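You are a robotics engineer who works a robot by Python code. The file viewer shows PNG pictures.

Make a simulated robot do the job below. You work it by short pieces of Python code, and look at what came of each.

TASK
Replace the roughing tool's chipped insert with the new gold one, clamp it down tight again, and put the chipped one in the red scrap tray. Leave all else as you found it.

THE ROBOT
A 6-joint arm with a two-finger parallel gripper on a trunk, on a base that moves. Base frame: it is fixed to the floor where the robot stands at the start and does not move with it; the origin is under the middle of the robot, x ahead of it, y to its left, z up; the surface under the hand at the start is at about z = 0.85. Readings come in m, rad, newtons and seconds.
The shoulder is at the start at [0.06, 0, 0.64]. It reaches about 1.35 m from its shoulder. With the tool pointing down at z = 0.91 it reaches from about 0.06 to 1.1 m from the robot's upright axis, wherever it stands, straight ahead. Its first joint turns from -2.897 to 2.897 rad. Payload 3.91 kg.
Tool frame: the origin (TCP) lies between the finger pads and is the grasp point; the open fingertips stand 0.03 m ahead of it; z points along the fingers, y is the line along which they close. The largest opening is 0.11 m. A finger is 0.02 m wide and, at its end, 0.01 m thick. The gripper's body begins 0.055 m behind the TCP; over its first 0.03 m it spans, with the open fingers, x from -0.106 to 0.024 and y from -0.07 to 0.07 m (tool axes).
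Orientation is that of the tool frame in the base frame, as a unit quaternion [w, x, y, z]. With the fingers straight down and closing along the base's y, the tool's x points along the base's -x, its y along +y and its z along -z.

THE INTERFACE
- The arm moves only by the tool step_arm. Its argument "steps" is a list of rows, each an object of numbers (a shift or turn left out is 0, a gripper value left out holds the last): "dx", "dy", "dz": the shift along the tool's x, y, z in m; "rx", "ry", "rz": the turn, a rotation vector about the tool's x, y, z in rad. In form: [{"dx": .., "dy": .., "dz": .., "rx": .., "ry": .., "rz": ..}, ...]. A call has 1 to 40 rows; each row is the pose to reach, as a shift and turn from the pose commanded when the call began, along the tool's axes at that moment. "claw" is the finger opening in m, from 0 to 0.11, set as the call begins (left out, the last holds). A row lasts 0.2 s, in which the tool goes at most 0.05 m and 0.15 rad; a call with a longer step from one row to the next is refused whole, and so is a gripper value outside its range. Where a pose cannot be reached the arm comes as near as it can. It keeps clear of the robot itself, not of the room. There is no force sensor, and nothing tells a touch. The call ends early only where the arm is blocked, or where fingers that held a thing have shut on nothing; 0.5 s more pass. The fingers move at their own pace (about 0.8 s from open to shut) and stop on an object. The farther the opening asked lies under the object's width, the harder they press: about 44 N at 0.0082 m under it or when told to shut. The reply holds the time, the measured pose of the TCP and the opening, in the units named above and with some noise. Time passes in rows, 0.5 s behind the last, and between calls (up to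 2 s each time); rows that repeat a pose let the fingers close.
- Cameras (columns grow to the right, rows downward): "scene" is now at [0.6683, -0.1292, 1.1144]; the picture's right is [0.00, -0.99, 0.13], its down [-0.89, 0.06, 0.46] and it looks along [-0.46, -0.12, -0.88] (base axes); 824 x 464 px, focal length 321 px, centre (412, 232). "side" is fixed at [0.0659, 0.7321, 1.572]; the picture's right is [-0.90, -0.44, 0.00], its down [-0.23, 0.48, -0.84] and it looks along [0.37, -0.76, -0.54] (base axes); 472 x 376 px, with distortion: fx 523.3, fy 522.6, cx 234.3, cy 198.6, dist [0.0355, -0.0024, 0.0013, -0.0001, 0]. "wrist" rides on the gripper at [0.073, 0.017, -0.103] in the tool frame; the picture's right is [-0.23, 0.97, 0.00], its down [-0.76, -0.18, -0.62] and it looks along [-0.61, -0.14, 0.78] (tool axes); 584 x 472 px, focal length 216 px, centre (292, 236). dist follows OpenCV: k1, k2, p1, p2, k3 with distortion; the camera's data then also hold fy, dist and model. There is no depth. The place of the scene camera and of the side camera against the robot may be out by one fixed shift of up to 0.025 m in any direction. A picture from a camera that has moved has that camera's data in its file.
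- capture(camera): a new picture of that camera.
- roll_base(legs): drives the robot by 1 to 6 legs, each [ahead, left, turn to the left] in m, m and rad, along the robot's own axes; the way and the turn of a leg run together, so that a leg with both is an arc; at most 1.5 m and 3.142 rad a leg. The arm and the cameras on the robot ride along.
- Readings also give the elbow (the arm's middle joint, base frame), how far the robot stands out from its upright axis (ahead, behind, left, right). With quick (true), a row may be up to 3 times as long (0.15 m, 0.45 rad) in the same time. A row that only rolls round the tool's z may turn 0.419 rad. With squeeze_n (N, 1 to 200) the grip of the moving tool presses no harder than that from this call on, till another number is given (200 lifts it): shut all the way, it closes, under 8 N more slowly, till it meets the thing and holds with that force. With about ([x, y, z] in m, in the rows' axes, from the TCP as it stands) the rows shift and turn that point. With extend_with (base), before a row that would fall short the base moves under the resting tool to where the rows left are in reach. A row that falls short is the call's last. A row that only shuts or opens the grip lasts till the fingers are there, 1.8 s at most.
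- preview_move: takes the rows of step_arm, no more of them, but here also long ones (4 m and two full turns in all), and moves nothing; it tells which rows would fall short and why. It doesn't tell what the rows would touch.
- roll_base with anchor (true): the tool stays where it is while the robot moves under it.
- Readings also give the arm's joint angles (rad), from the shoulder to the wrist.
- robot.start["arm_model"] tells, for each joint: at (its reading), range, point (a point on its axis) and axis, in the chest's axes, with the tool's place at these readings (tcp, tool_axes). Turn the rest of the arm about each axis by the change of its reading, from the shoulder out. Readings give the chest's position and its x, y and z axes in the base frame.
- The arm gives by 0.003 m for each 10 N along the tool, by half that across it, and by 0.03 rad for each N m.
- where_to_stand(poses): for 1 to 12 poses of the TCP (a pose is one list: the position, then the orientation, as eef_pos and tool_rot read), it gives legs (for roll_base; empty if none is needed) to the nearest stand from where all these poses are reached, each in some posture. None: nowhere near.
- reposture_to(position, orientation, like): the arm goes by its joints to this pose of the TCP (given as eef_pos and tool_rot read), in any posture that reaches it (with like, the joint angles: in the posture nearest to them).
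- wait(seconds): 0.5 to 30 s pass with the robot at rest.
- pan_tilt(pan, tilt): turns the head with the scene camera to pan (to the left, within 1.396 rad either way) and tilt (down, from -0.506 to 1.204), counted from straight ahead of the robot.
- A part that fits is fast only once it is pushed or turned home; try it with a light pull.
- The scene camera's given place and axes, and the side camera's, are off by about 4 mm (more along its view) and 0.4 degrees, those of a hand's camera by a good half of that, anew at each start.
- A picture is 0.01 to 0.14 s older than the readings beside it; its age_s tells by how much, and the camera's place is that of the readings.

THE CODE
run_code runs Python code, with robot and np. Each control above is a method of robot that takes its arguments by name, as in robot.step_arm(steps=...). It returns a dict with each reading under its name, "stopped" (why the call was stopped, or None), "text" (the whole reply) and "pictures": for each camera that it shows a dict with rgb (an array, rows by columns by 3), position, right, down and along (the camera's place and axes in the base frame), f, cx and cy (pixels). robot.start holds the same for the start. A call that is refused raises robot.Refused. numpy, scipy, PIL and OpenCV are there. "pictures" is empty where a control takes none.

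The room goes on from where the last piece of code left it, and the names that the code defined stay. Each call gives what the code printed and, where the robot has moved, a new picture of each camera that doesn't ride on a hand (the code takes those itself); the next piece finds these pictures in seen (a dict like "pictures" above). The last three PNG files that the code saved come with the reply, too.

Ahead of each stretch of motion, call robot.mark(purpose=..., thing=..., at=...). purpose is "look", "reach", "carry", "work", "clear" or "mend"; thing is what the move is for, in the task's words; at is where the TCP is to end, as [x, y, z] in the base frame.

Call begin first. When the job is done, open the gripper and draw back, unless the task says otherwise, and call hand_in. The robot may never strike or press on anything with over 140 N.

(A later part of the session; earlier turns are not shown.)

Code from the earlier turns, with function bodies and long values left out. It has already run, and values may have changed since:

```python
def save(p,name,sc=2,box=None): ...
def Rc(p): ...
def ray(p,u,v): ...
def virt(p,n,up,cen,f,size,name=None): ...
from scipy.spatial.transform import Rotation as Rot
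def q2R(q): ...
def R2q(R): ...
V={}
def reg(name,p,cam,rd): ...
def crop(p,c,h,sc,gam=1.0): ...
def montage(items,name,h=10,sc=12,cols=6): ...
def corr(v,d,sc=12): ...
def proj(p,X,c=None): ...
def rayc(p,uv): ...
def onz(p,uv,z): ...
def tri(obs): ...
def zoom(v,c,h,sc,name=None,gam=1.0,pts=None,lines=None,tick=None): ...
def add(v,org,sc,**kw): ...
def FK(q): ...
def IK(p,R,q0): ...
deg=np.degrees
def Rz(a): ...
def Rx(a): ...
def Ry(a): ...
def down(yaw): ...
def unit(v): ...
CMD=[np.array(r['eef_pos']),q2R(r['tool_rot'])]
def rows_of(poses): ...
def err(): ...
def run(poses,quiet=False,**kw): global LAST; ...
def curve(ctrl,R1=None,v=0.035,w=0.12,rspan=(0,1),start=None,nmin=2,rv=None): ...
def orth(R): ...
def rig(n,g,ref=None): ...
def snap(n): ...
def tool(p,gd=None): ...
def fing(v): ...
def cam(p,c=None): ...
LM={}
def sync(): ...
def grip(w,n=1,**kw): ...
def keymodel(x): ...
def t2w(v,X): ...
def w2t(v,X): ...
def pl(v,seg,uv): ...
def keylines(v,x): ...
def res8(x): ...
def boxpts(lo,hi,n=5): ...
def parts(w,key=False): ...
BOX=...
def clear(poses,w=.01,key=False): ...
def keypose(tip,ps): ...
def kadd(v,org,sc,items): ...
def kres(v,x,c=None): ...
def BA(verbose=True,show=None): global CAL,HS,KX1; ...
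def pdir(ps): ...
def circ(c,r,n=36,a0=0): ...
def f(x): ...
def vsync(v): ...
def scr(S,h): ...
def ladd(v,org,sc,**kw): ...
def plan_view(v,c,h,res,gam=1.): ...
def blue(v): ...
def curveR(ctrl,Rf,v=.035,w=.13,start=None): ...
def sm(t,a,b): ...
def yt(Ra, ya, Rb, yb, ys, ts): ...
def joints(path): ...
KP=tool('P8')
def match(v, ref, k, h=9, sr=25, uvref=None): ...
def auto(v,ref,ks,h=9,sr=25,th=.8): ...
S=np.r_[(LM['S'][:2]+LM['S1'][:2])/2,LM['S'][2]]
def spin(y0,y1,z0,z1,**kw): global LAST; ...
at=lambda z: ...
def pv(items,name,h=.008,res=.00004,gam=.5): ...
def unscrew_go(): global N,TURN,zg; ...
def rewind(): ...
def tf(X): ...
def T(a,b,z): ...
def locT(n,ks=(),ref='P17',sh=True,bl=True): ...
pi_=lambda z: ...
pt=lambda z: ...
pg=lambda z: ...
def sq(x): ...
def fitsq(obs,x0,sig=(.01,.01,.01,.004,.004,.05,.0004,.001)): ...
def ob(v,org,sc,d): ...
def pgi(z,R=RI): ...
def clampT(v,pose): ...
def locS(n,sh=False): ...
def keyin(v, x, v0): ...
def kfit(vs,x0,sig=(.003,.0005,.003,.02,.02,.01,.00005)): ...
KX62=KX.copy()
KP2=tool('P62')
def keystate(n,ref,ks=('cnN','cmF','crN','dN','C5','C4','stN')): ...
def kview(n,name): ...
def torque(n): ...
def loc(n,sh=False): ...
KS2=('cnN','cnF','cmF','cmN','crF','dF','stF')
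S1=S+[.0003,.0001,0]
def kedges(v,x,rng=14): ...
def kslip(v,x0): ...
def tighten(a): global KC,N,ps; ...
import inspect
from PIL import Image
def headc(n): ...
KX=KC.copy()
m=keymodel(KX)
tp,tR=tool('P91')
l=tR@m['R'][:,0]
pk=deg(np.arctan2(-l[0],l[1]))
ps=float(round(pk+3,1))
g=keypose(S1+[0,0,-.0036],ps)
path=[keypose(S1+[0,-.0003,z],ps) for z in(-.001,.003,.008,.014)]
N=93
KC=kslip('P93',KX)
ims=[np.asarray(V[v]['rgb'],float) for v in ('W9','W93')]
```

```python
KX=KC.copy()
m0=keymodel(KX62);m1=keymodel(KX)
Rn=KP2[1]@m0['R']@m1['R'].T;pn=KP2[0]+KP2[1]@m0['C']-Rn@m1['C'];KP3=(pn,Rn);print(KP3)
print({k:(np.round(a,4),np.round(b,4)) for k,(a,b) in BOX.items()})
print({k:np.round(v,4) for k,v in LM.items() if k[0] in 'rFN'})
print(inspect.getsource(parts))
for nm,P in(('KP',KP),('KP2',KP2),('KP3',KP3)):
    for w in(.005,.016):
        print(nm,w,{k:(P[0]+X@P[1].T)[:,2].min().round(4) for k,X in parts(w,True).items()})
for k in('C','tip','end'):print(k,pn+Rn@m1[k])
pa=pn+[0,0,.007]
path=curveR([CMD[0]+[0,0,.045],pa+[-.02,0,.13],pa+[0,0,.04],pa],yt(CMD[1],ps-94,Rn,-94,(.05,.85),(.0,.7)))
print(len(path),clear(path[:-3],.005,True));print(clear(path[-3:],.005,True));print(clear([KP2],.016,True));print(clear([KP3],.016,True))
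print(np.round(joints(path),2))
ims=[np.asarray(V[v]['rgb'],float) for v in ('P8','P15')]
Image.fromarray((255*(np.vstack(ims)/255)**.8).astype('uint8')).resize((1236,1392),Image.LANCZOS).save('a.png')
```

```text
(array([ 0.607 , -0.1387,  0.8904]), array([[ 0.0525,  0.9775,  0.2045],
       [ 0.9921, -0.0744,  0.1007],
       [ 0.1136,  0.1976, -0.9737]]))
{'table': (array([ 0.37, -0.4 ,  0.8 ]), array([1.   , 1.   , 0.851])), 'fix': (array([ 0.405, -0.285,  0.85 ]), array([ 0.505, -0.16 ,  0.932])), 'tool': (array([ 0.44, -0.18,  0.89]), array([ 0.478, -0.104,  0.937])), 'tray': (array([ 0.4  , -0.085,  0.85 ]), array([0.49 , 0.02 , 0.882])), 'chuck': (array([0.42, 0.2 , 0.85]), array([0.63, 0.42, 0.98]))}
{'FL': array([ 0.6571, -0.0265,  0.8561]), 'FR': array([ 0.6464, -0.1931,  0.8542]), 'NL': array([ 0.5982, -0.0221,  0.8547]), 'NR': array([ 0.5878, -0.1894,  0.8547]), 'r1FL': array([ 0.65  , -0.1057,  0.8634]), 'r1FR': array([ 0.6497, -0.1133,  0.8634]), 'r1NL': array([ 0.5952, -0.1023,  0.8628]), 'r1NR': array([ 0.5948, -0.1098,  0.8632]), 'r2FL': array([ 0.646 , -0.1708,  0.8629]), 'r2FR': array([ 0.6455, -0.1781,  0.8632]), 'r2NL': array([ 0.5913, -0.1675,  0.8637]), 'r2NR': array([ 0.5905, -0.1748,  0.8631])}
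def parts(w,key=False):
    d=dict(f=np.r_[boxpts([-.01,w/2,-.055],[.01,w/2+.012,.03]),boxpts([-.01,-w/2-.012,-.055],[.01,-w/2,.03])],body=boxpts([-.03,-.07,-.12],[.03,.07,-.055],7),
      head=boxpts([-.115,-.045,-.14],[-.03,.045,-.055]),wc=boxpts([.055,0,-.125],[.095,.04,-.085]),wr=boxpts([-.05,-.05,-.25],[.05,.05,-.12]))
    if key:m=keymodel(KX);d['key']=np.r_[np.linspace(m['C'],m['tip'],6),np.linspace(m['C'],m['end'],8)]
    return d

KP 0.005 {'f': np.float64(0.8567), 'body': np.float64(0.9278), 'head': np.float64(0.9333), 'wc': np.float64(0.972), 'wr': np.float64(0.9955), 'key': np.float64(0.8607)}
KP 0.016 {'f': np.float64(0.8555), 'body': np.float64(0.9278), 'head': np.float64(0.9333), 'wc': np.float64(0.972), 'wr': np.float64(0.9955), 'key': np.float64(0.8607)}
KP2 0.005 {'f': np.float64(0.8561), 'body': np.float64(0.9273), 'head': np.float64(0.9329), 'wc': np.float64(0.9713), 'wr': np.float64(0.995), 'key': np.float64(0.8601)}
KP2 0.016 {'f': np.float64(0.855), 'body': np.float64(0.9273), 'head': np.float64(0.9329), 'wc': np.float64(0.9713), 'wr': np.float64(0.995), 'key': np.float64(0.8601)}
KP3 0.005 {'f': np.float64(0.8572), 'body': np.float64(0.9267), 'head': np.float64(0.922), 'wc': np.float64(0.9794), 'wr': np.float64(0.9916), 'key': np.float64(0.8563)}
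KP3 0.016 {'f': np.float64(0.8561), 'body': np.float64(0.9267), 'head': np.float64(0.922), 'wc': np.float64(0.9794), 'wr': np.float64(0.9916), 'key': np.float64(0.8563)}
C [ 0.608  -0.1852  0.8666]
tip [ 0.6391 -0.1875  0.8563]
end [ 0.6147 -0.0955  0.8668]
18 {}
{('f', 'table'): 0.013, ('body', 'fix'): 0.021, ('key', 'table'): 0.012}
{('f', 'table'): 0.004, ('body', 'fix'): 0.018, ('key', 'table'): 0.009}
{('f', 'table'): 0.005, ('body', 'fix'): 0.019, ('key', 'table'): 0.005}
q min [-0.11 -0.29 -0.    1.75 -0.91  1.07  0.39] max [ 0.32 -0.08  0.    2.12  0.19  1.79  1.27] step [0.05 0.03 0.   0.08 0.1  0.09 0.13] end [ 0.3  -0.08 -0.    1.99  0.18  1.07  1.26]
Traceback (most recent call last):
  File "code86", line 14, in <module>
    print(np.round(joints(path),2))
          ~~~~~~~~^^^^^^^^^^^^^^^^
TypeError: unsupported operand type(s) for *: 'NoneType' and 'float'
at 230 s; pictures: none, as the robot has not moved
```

```python
robot.mark(purpose='carry',thing='hex key',at=[round(float(x),4) for x in pn])
run(path)
N=94;snap(N)
auto('P94','P15',['FR','r2FR','r2FL'],12,35);auto('W94','W15',['r1NL','r1NR','r1FL','r1FR'],6,8);loc(94)
tp,tR=tool('P94');KC=kslip('P94',KX);m1=keymodel(KC)
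for k in('C','tip','end'):print(k,tp+tR@m1[k])
zoom('P94',(412,232),(412,232),2,'a.png',.8,pts=[LM[k] for k in('FR','NR','r2FR','r2FL','r2NL','r2NR')])
zoom('W94',(292,200),(140,110),5,'b.png',.8,pts=[LM[k] for k in('FL','NL','r1FR','r1FL','r1NL','r1NR')]);
```

```text
t 234.1 n 18 pos [0.6044, -0.138, 0.8974] w 0.004 err mm [-2.6  0.7  0. ] mrad [ 6. -0.  5.] q [0.307, -0.091, 0.0, 1.995, 0.187, 1.075, 1.248] stopped None
loc [-0.04  0.36  0.81 -0.08  0.15  0.36] true-cmd [-2.65  1.09  0.85]
slip x -0.09 z -0.09 mm, pivot -0.3 roll 2.0 deg med res 0.17 17
C [ 0.6057 -0.1842  0.8746]
tip [ 0.6365 -0.1862  0.8633]
end [ 0.6118 -0.0944  0.8746]
a.png origin (0, 0) scale 2
b.png origin (152, 90) scale 5
at 234 s; pictures: scene, side, a.png, b.png
```

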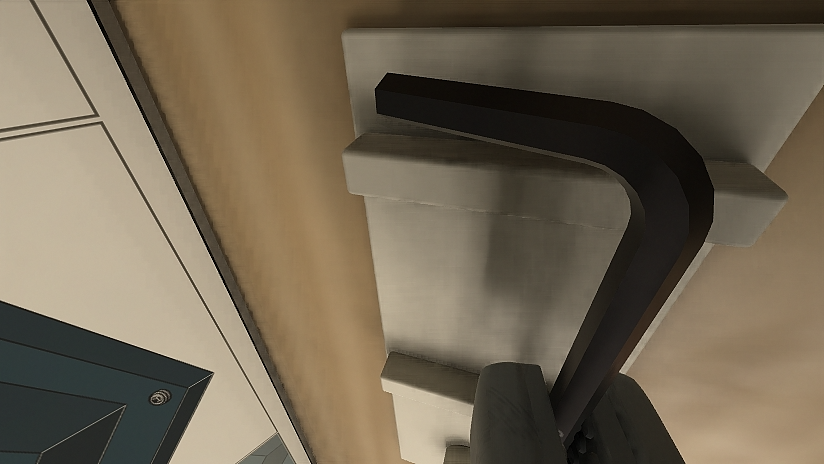

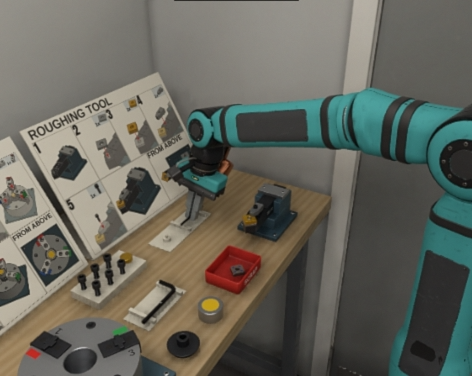

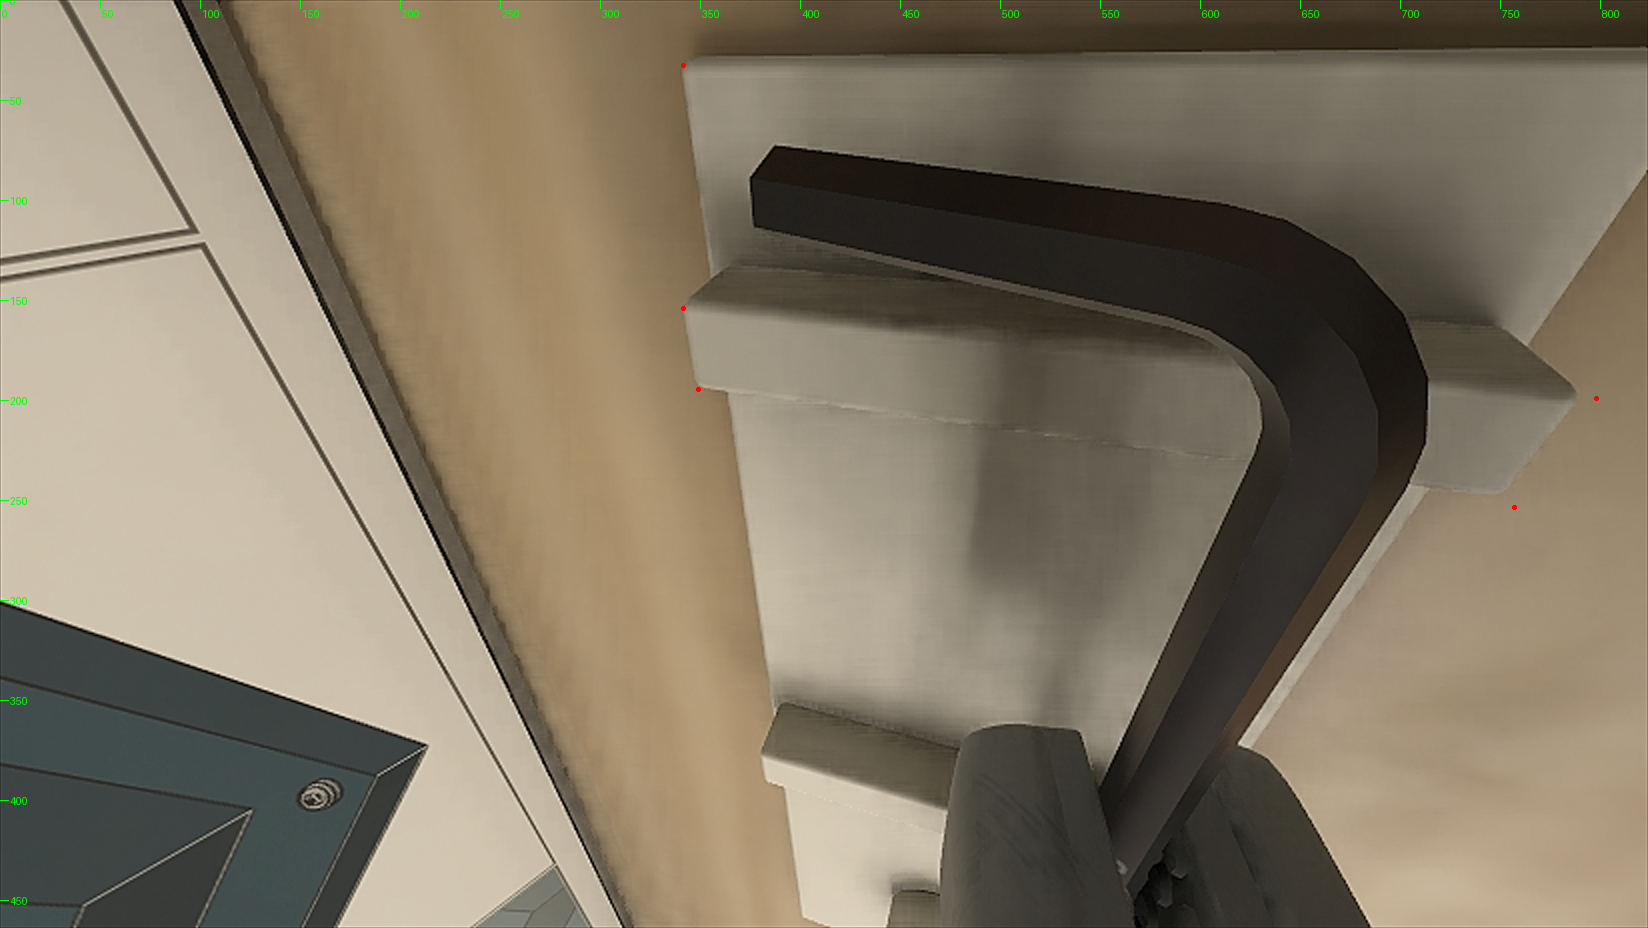

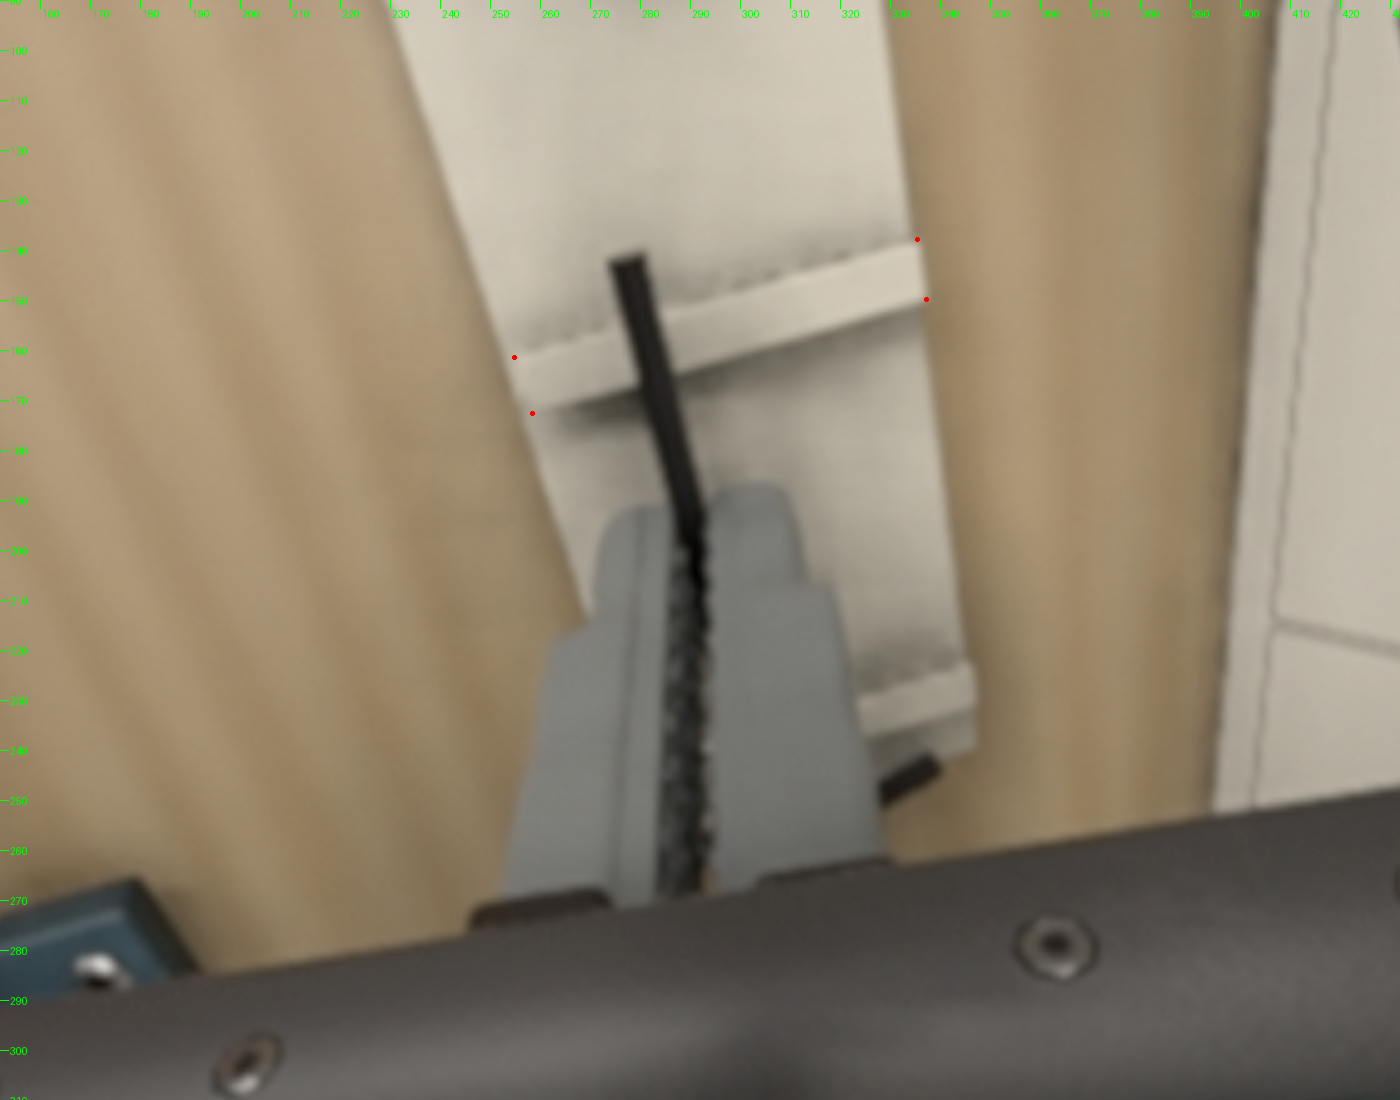

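```python
vsync('P94')
g=pn+[-.0005,0,.0009]
run(curve([g],Rn,.005,.05))
robot.mark(purpose='clear',thing='hex key',at=[round(float(x),4) for x in g])
grip(0.016)
N=95;snap(N)
zoom('W95',(292,200),(140,110),5,'b.png',.8);
print(robot.start['eef_pos'],robot.start['tool_rot'])
```

```text
vsync [-2.6  1.1  0.8] [ 4. -1.  4.]
t 235.1 n 2 pos [0.6072, -0.1381, 0.8896] w 0.004 err mm [ 0.7  0.6 -1.7] mrad [ 3. -3.  8.] q [0.307, -0.084, 0.0, 2.002, 0.187, 1.061, 1.244] stopped None
t 235.7 n 1 pos [0.607, -0.1385, 0.8894] w 0.0161 err mm [ 0.5  0.2 -1.9] mrad [-4. -1.  6.] q [0.305, -0.084, 0.0, 2.002, 0.178, 1.059, 1.25] stopped None
b.png origin (152, 90) scale 5
[0.6155, -0.1152, 1.0972] [-0.001, 0.0, 1.0, 0.001]
at 236 s; pictures: scene, side, b.png
```

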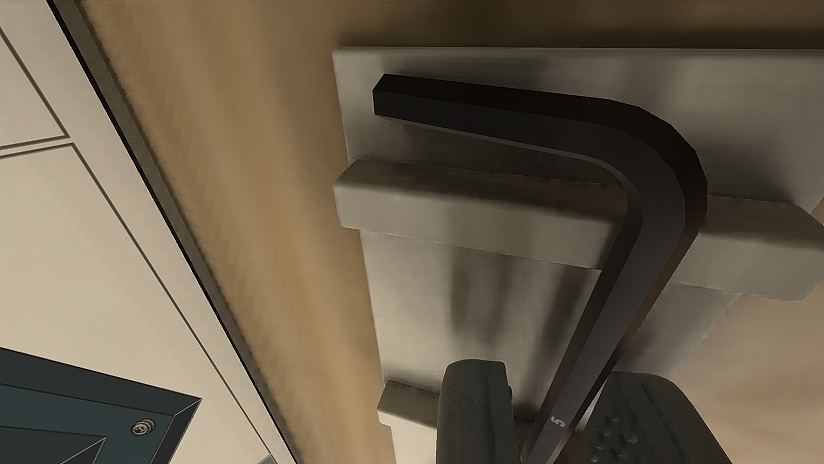

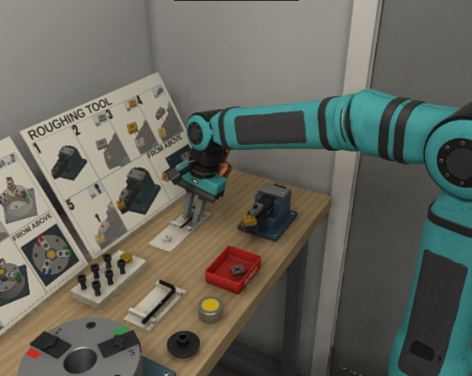

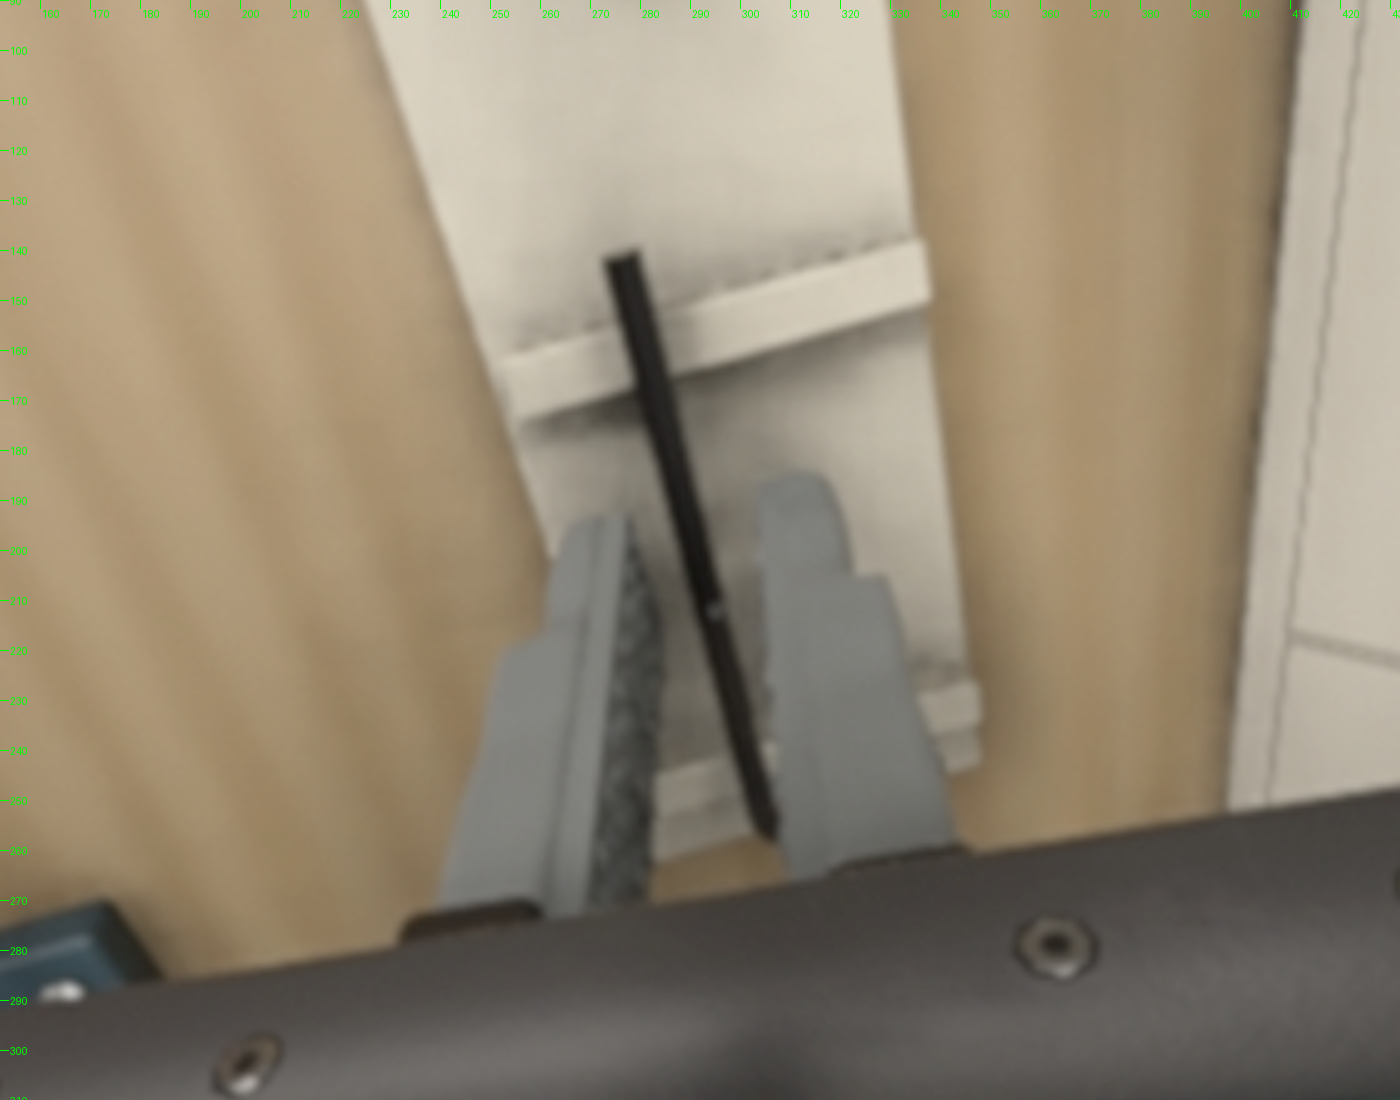

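```python
end=np.array([0.555,-0.135,1.09])
robot.mark(purpose='clear',thing='hex key',at=[float(x) for x in end])
z=CMD[1][:,2].copy();p0=CMD[0].copy()
run([(p0-z*a,CMD[1]) for a in(.012,.04)])
path=curve([CMD[0]-z*.07,end],down(-94),.04,.12);print(clear(path,.08))
run(path,claw=0.08)
N=96;snap(N)
sd=np.mean([np.asarray(robot.capture(camera='side')['pictures']['side']['rgb'],float) for i in range(4)],0)
s0=np.asarray(robot.start['pictures']['side']['rgb'],float)
Image.fromarray(np.vstack([s0[150:,:340],sd[150:,:340]]).astype('uint8')).resize((1190,1582),Image.LANCZOS).save('c.png')
zoom('P96',(412,232),(412,232),2,'a.png',.8);zoom('W96',(292,150),(292,150),3,'b.png',.8);
```

```text
t 236.7 n 2 pos [0.5991, -0.1425, 0.9297] w 0.0161 err mm [ 0.8  0.3 -0.5] mrad [-4. -1.  4.] q [0.316, -0.11, 0.0, 1.955, 0.173, 1.134, 1.253] stopped None
{}
t 238.5 n 6 pos [0.5557, -0.1354, 1.0902] w 0.0799 err mm [ 0.7 -0.4  0.2] mrad [0. 3. 3.] q [0.267, -0.134, 0.0, 1.674, -0.002, 1.6, 1.372] stopped None
a.png origin (0, 0) scale 2
b.png origin (0, 0) scale 3
at 238 s; pictures: scene, side, c.png, a.png, b.png
```

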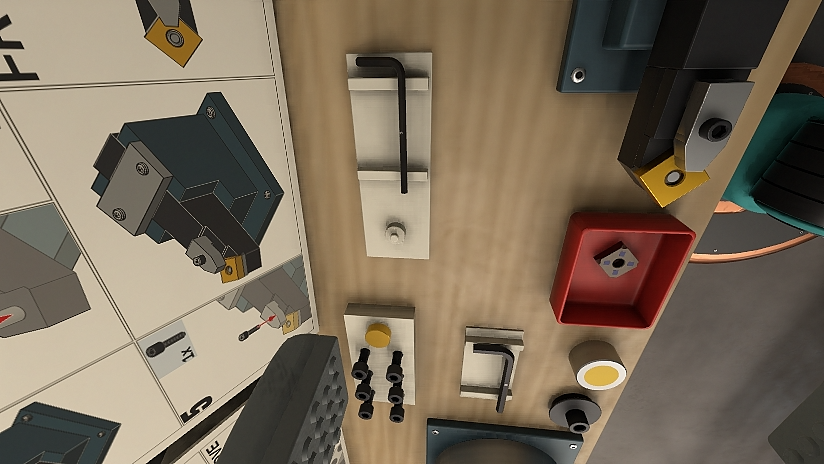

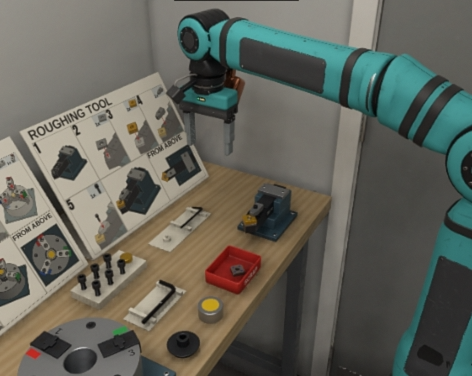

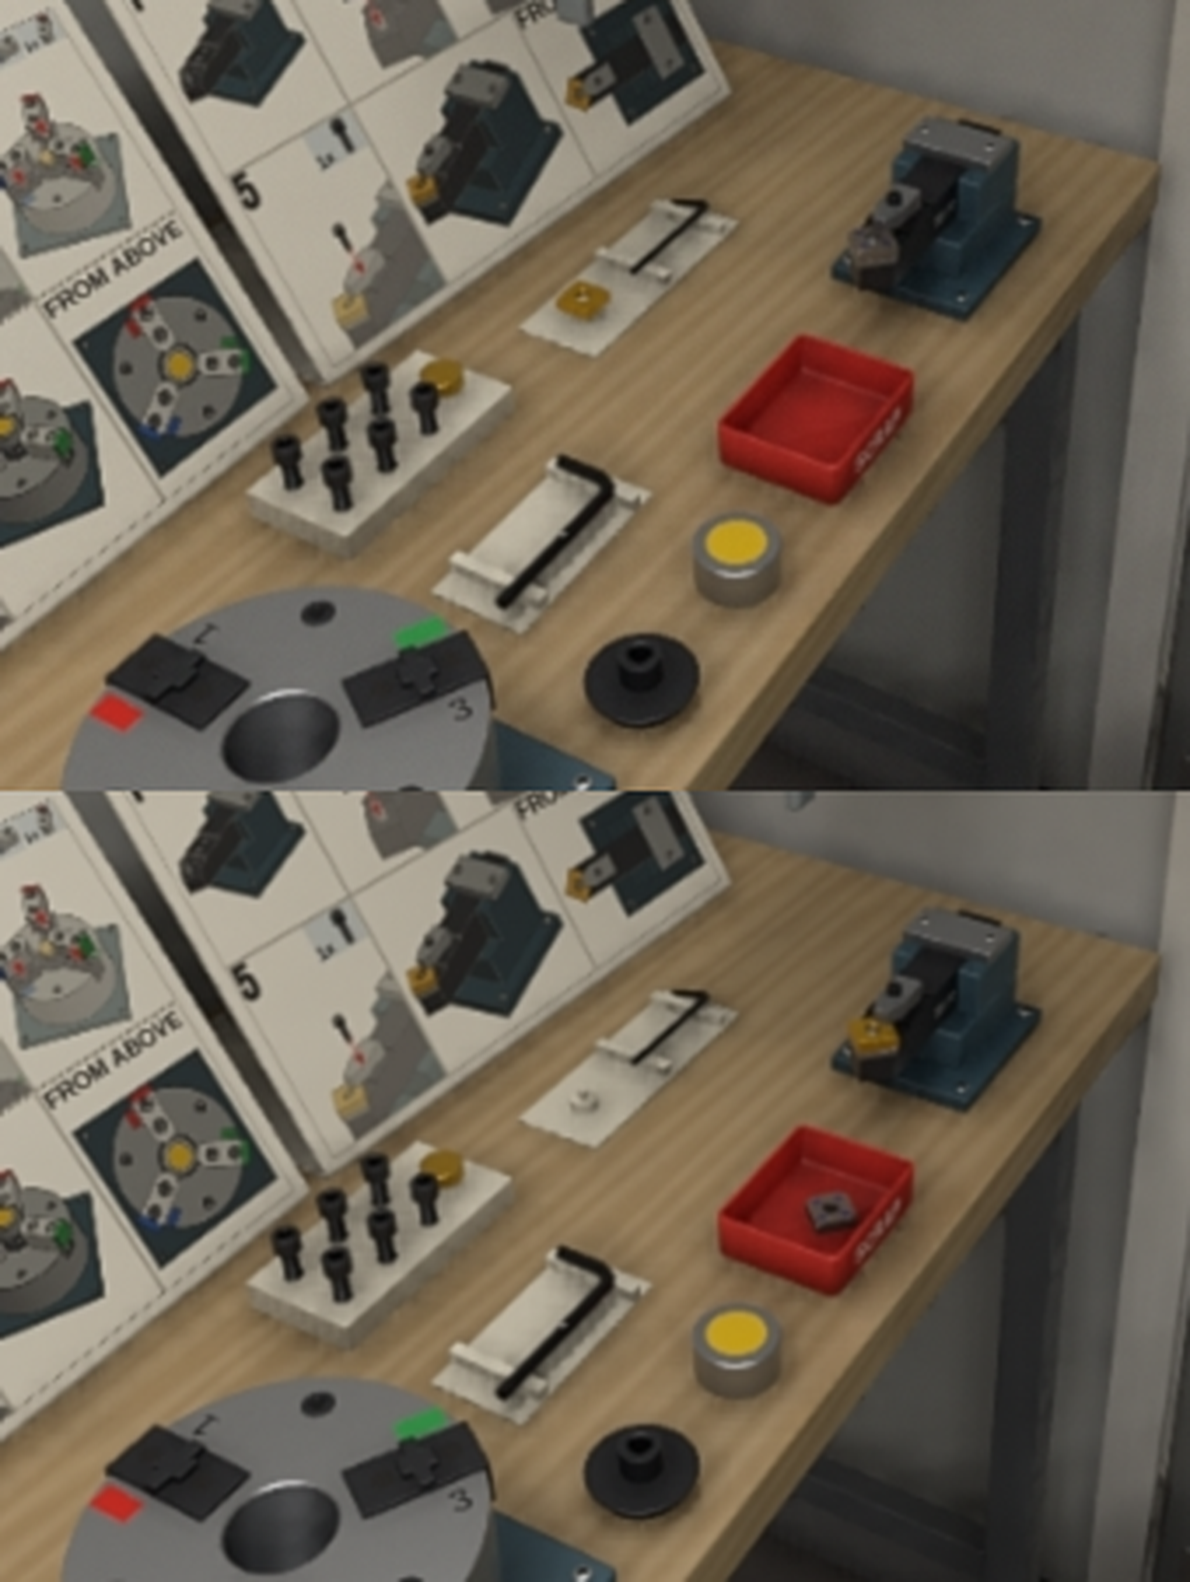

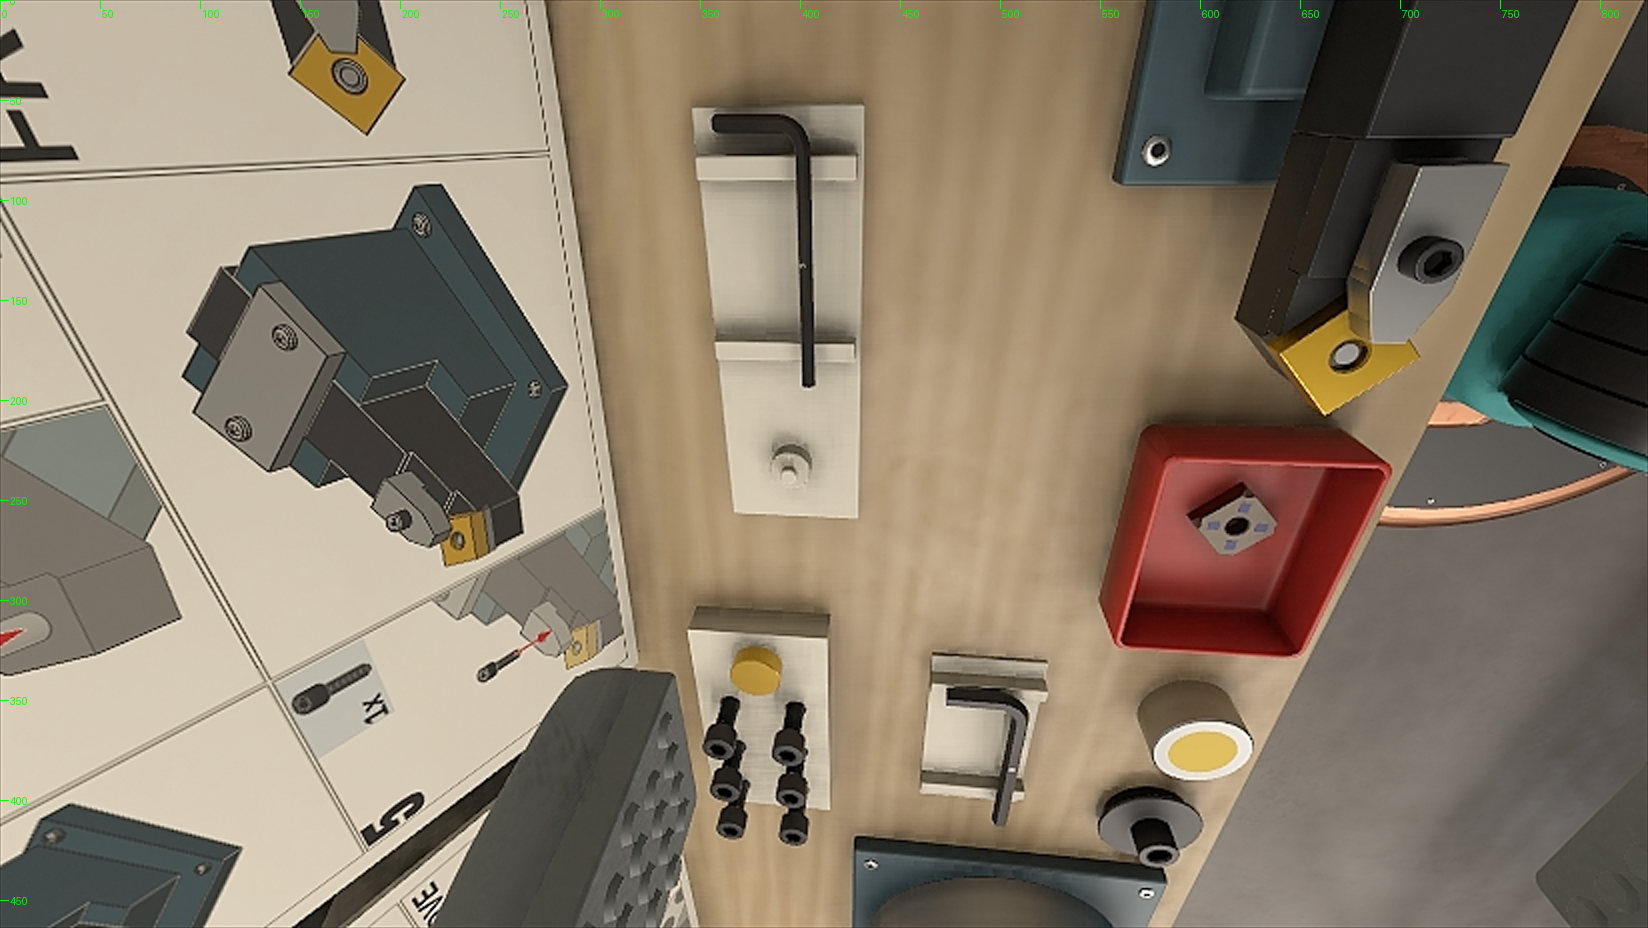

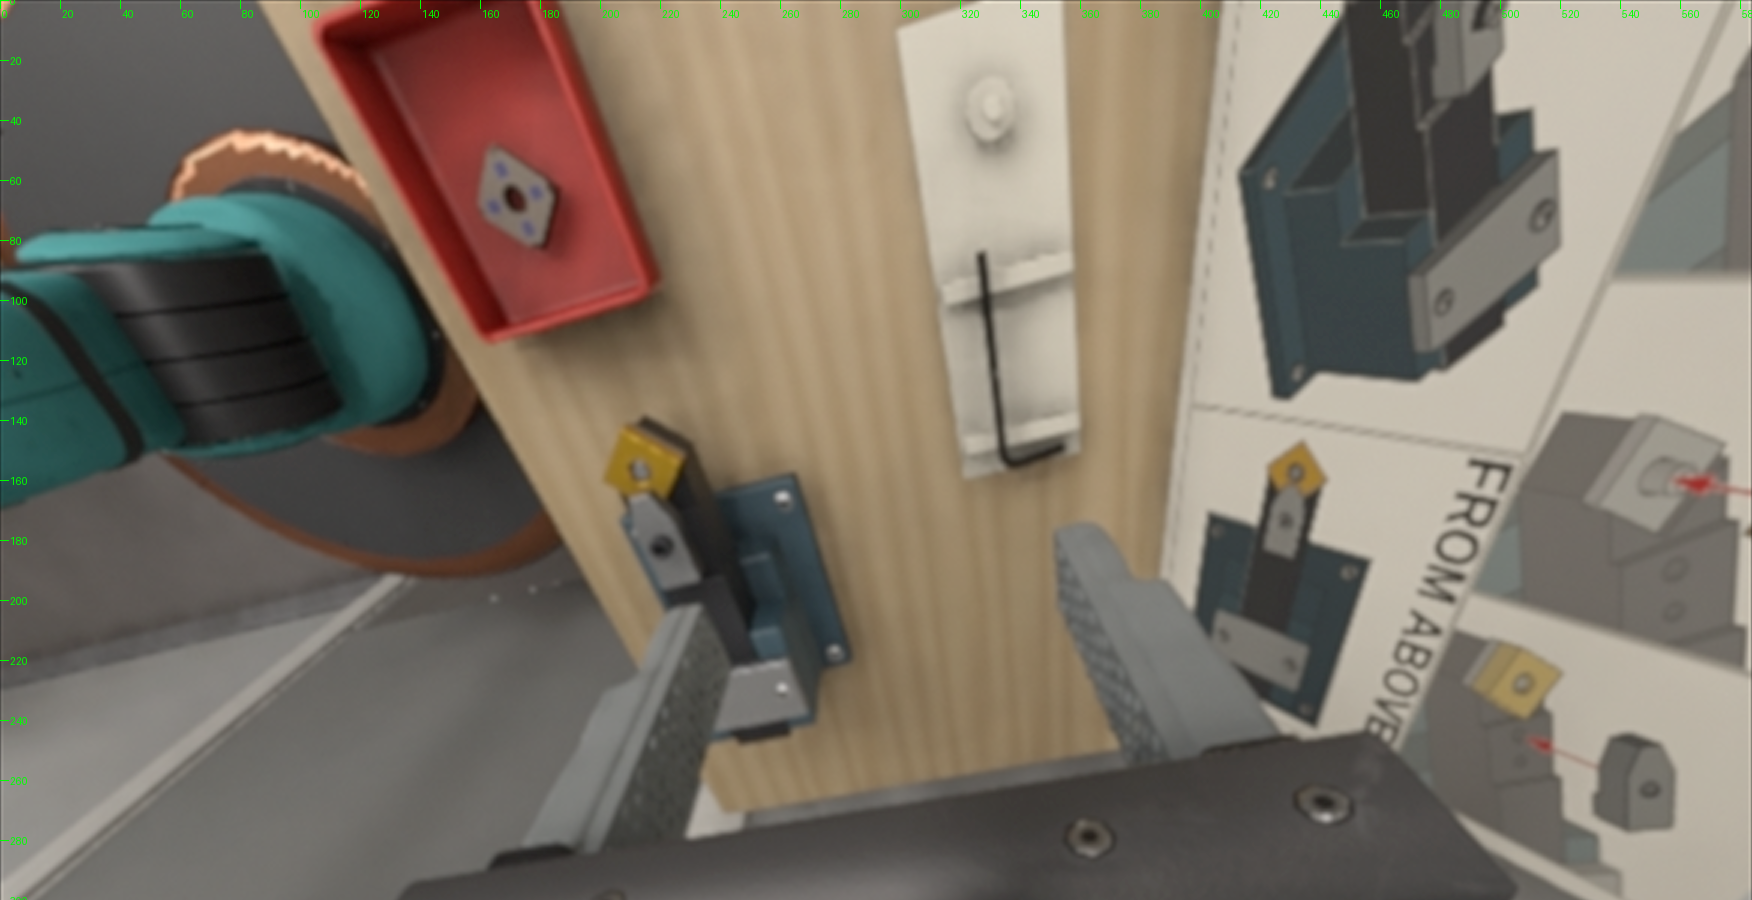

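Request:
hand_in()

```text
Handed in.
```

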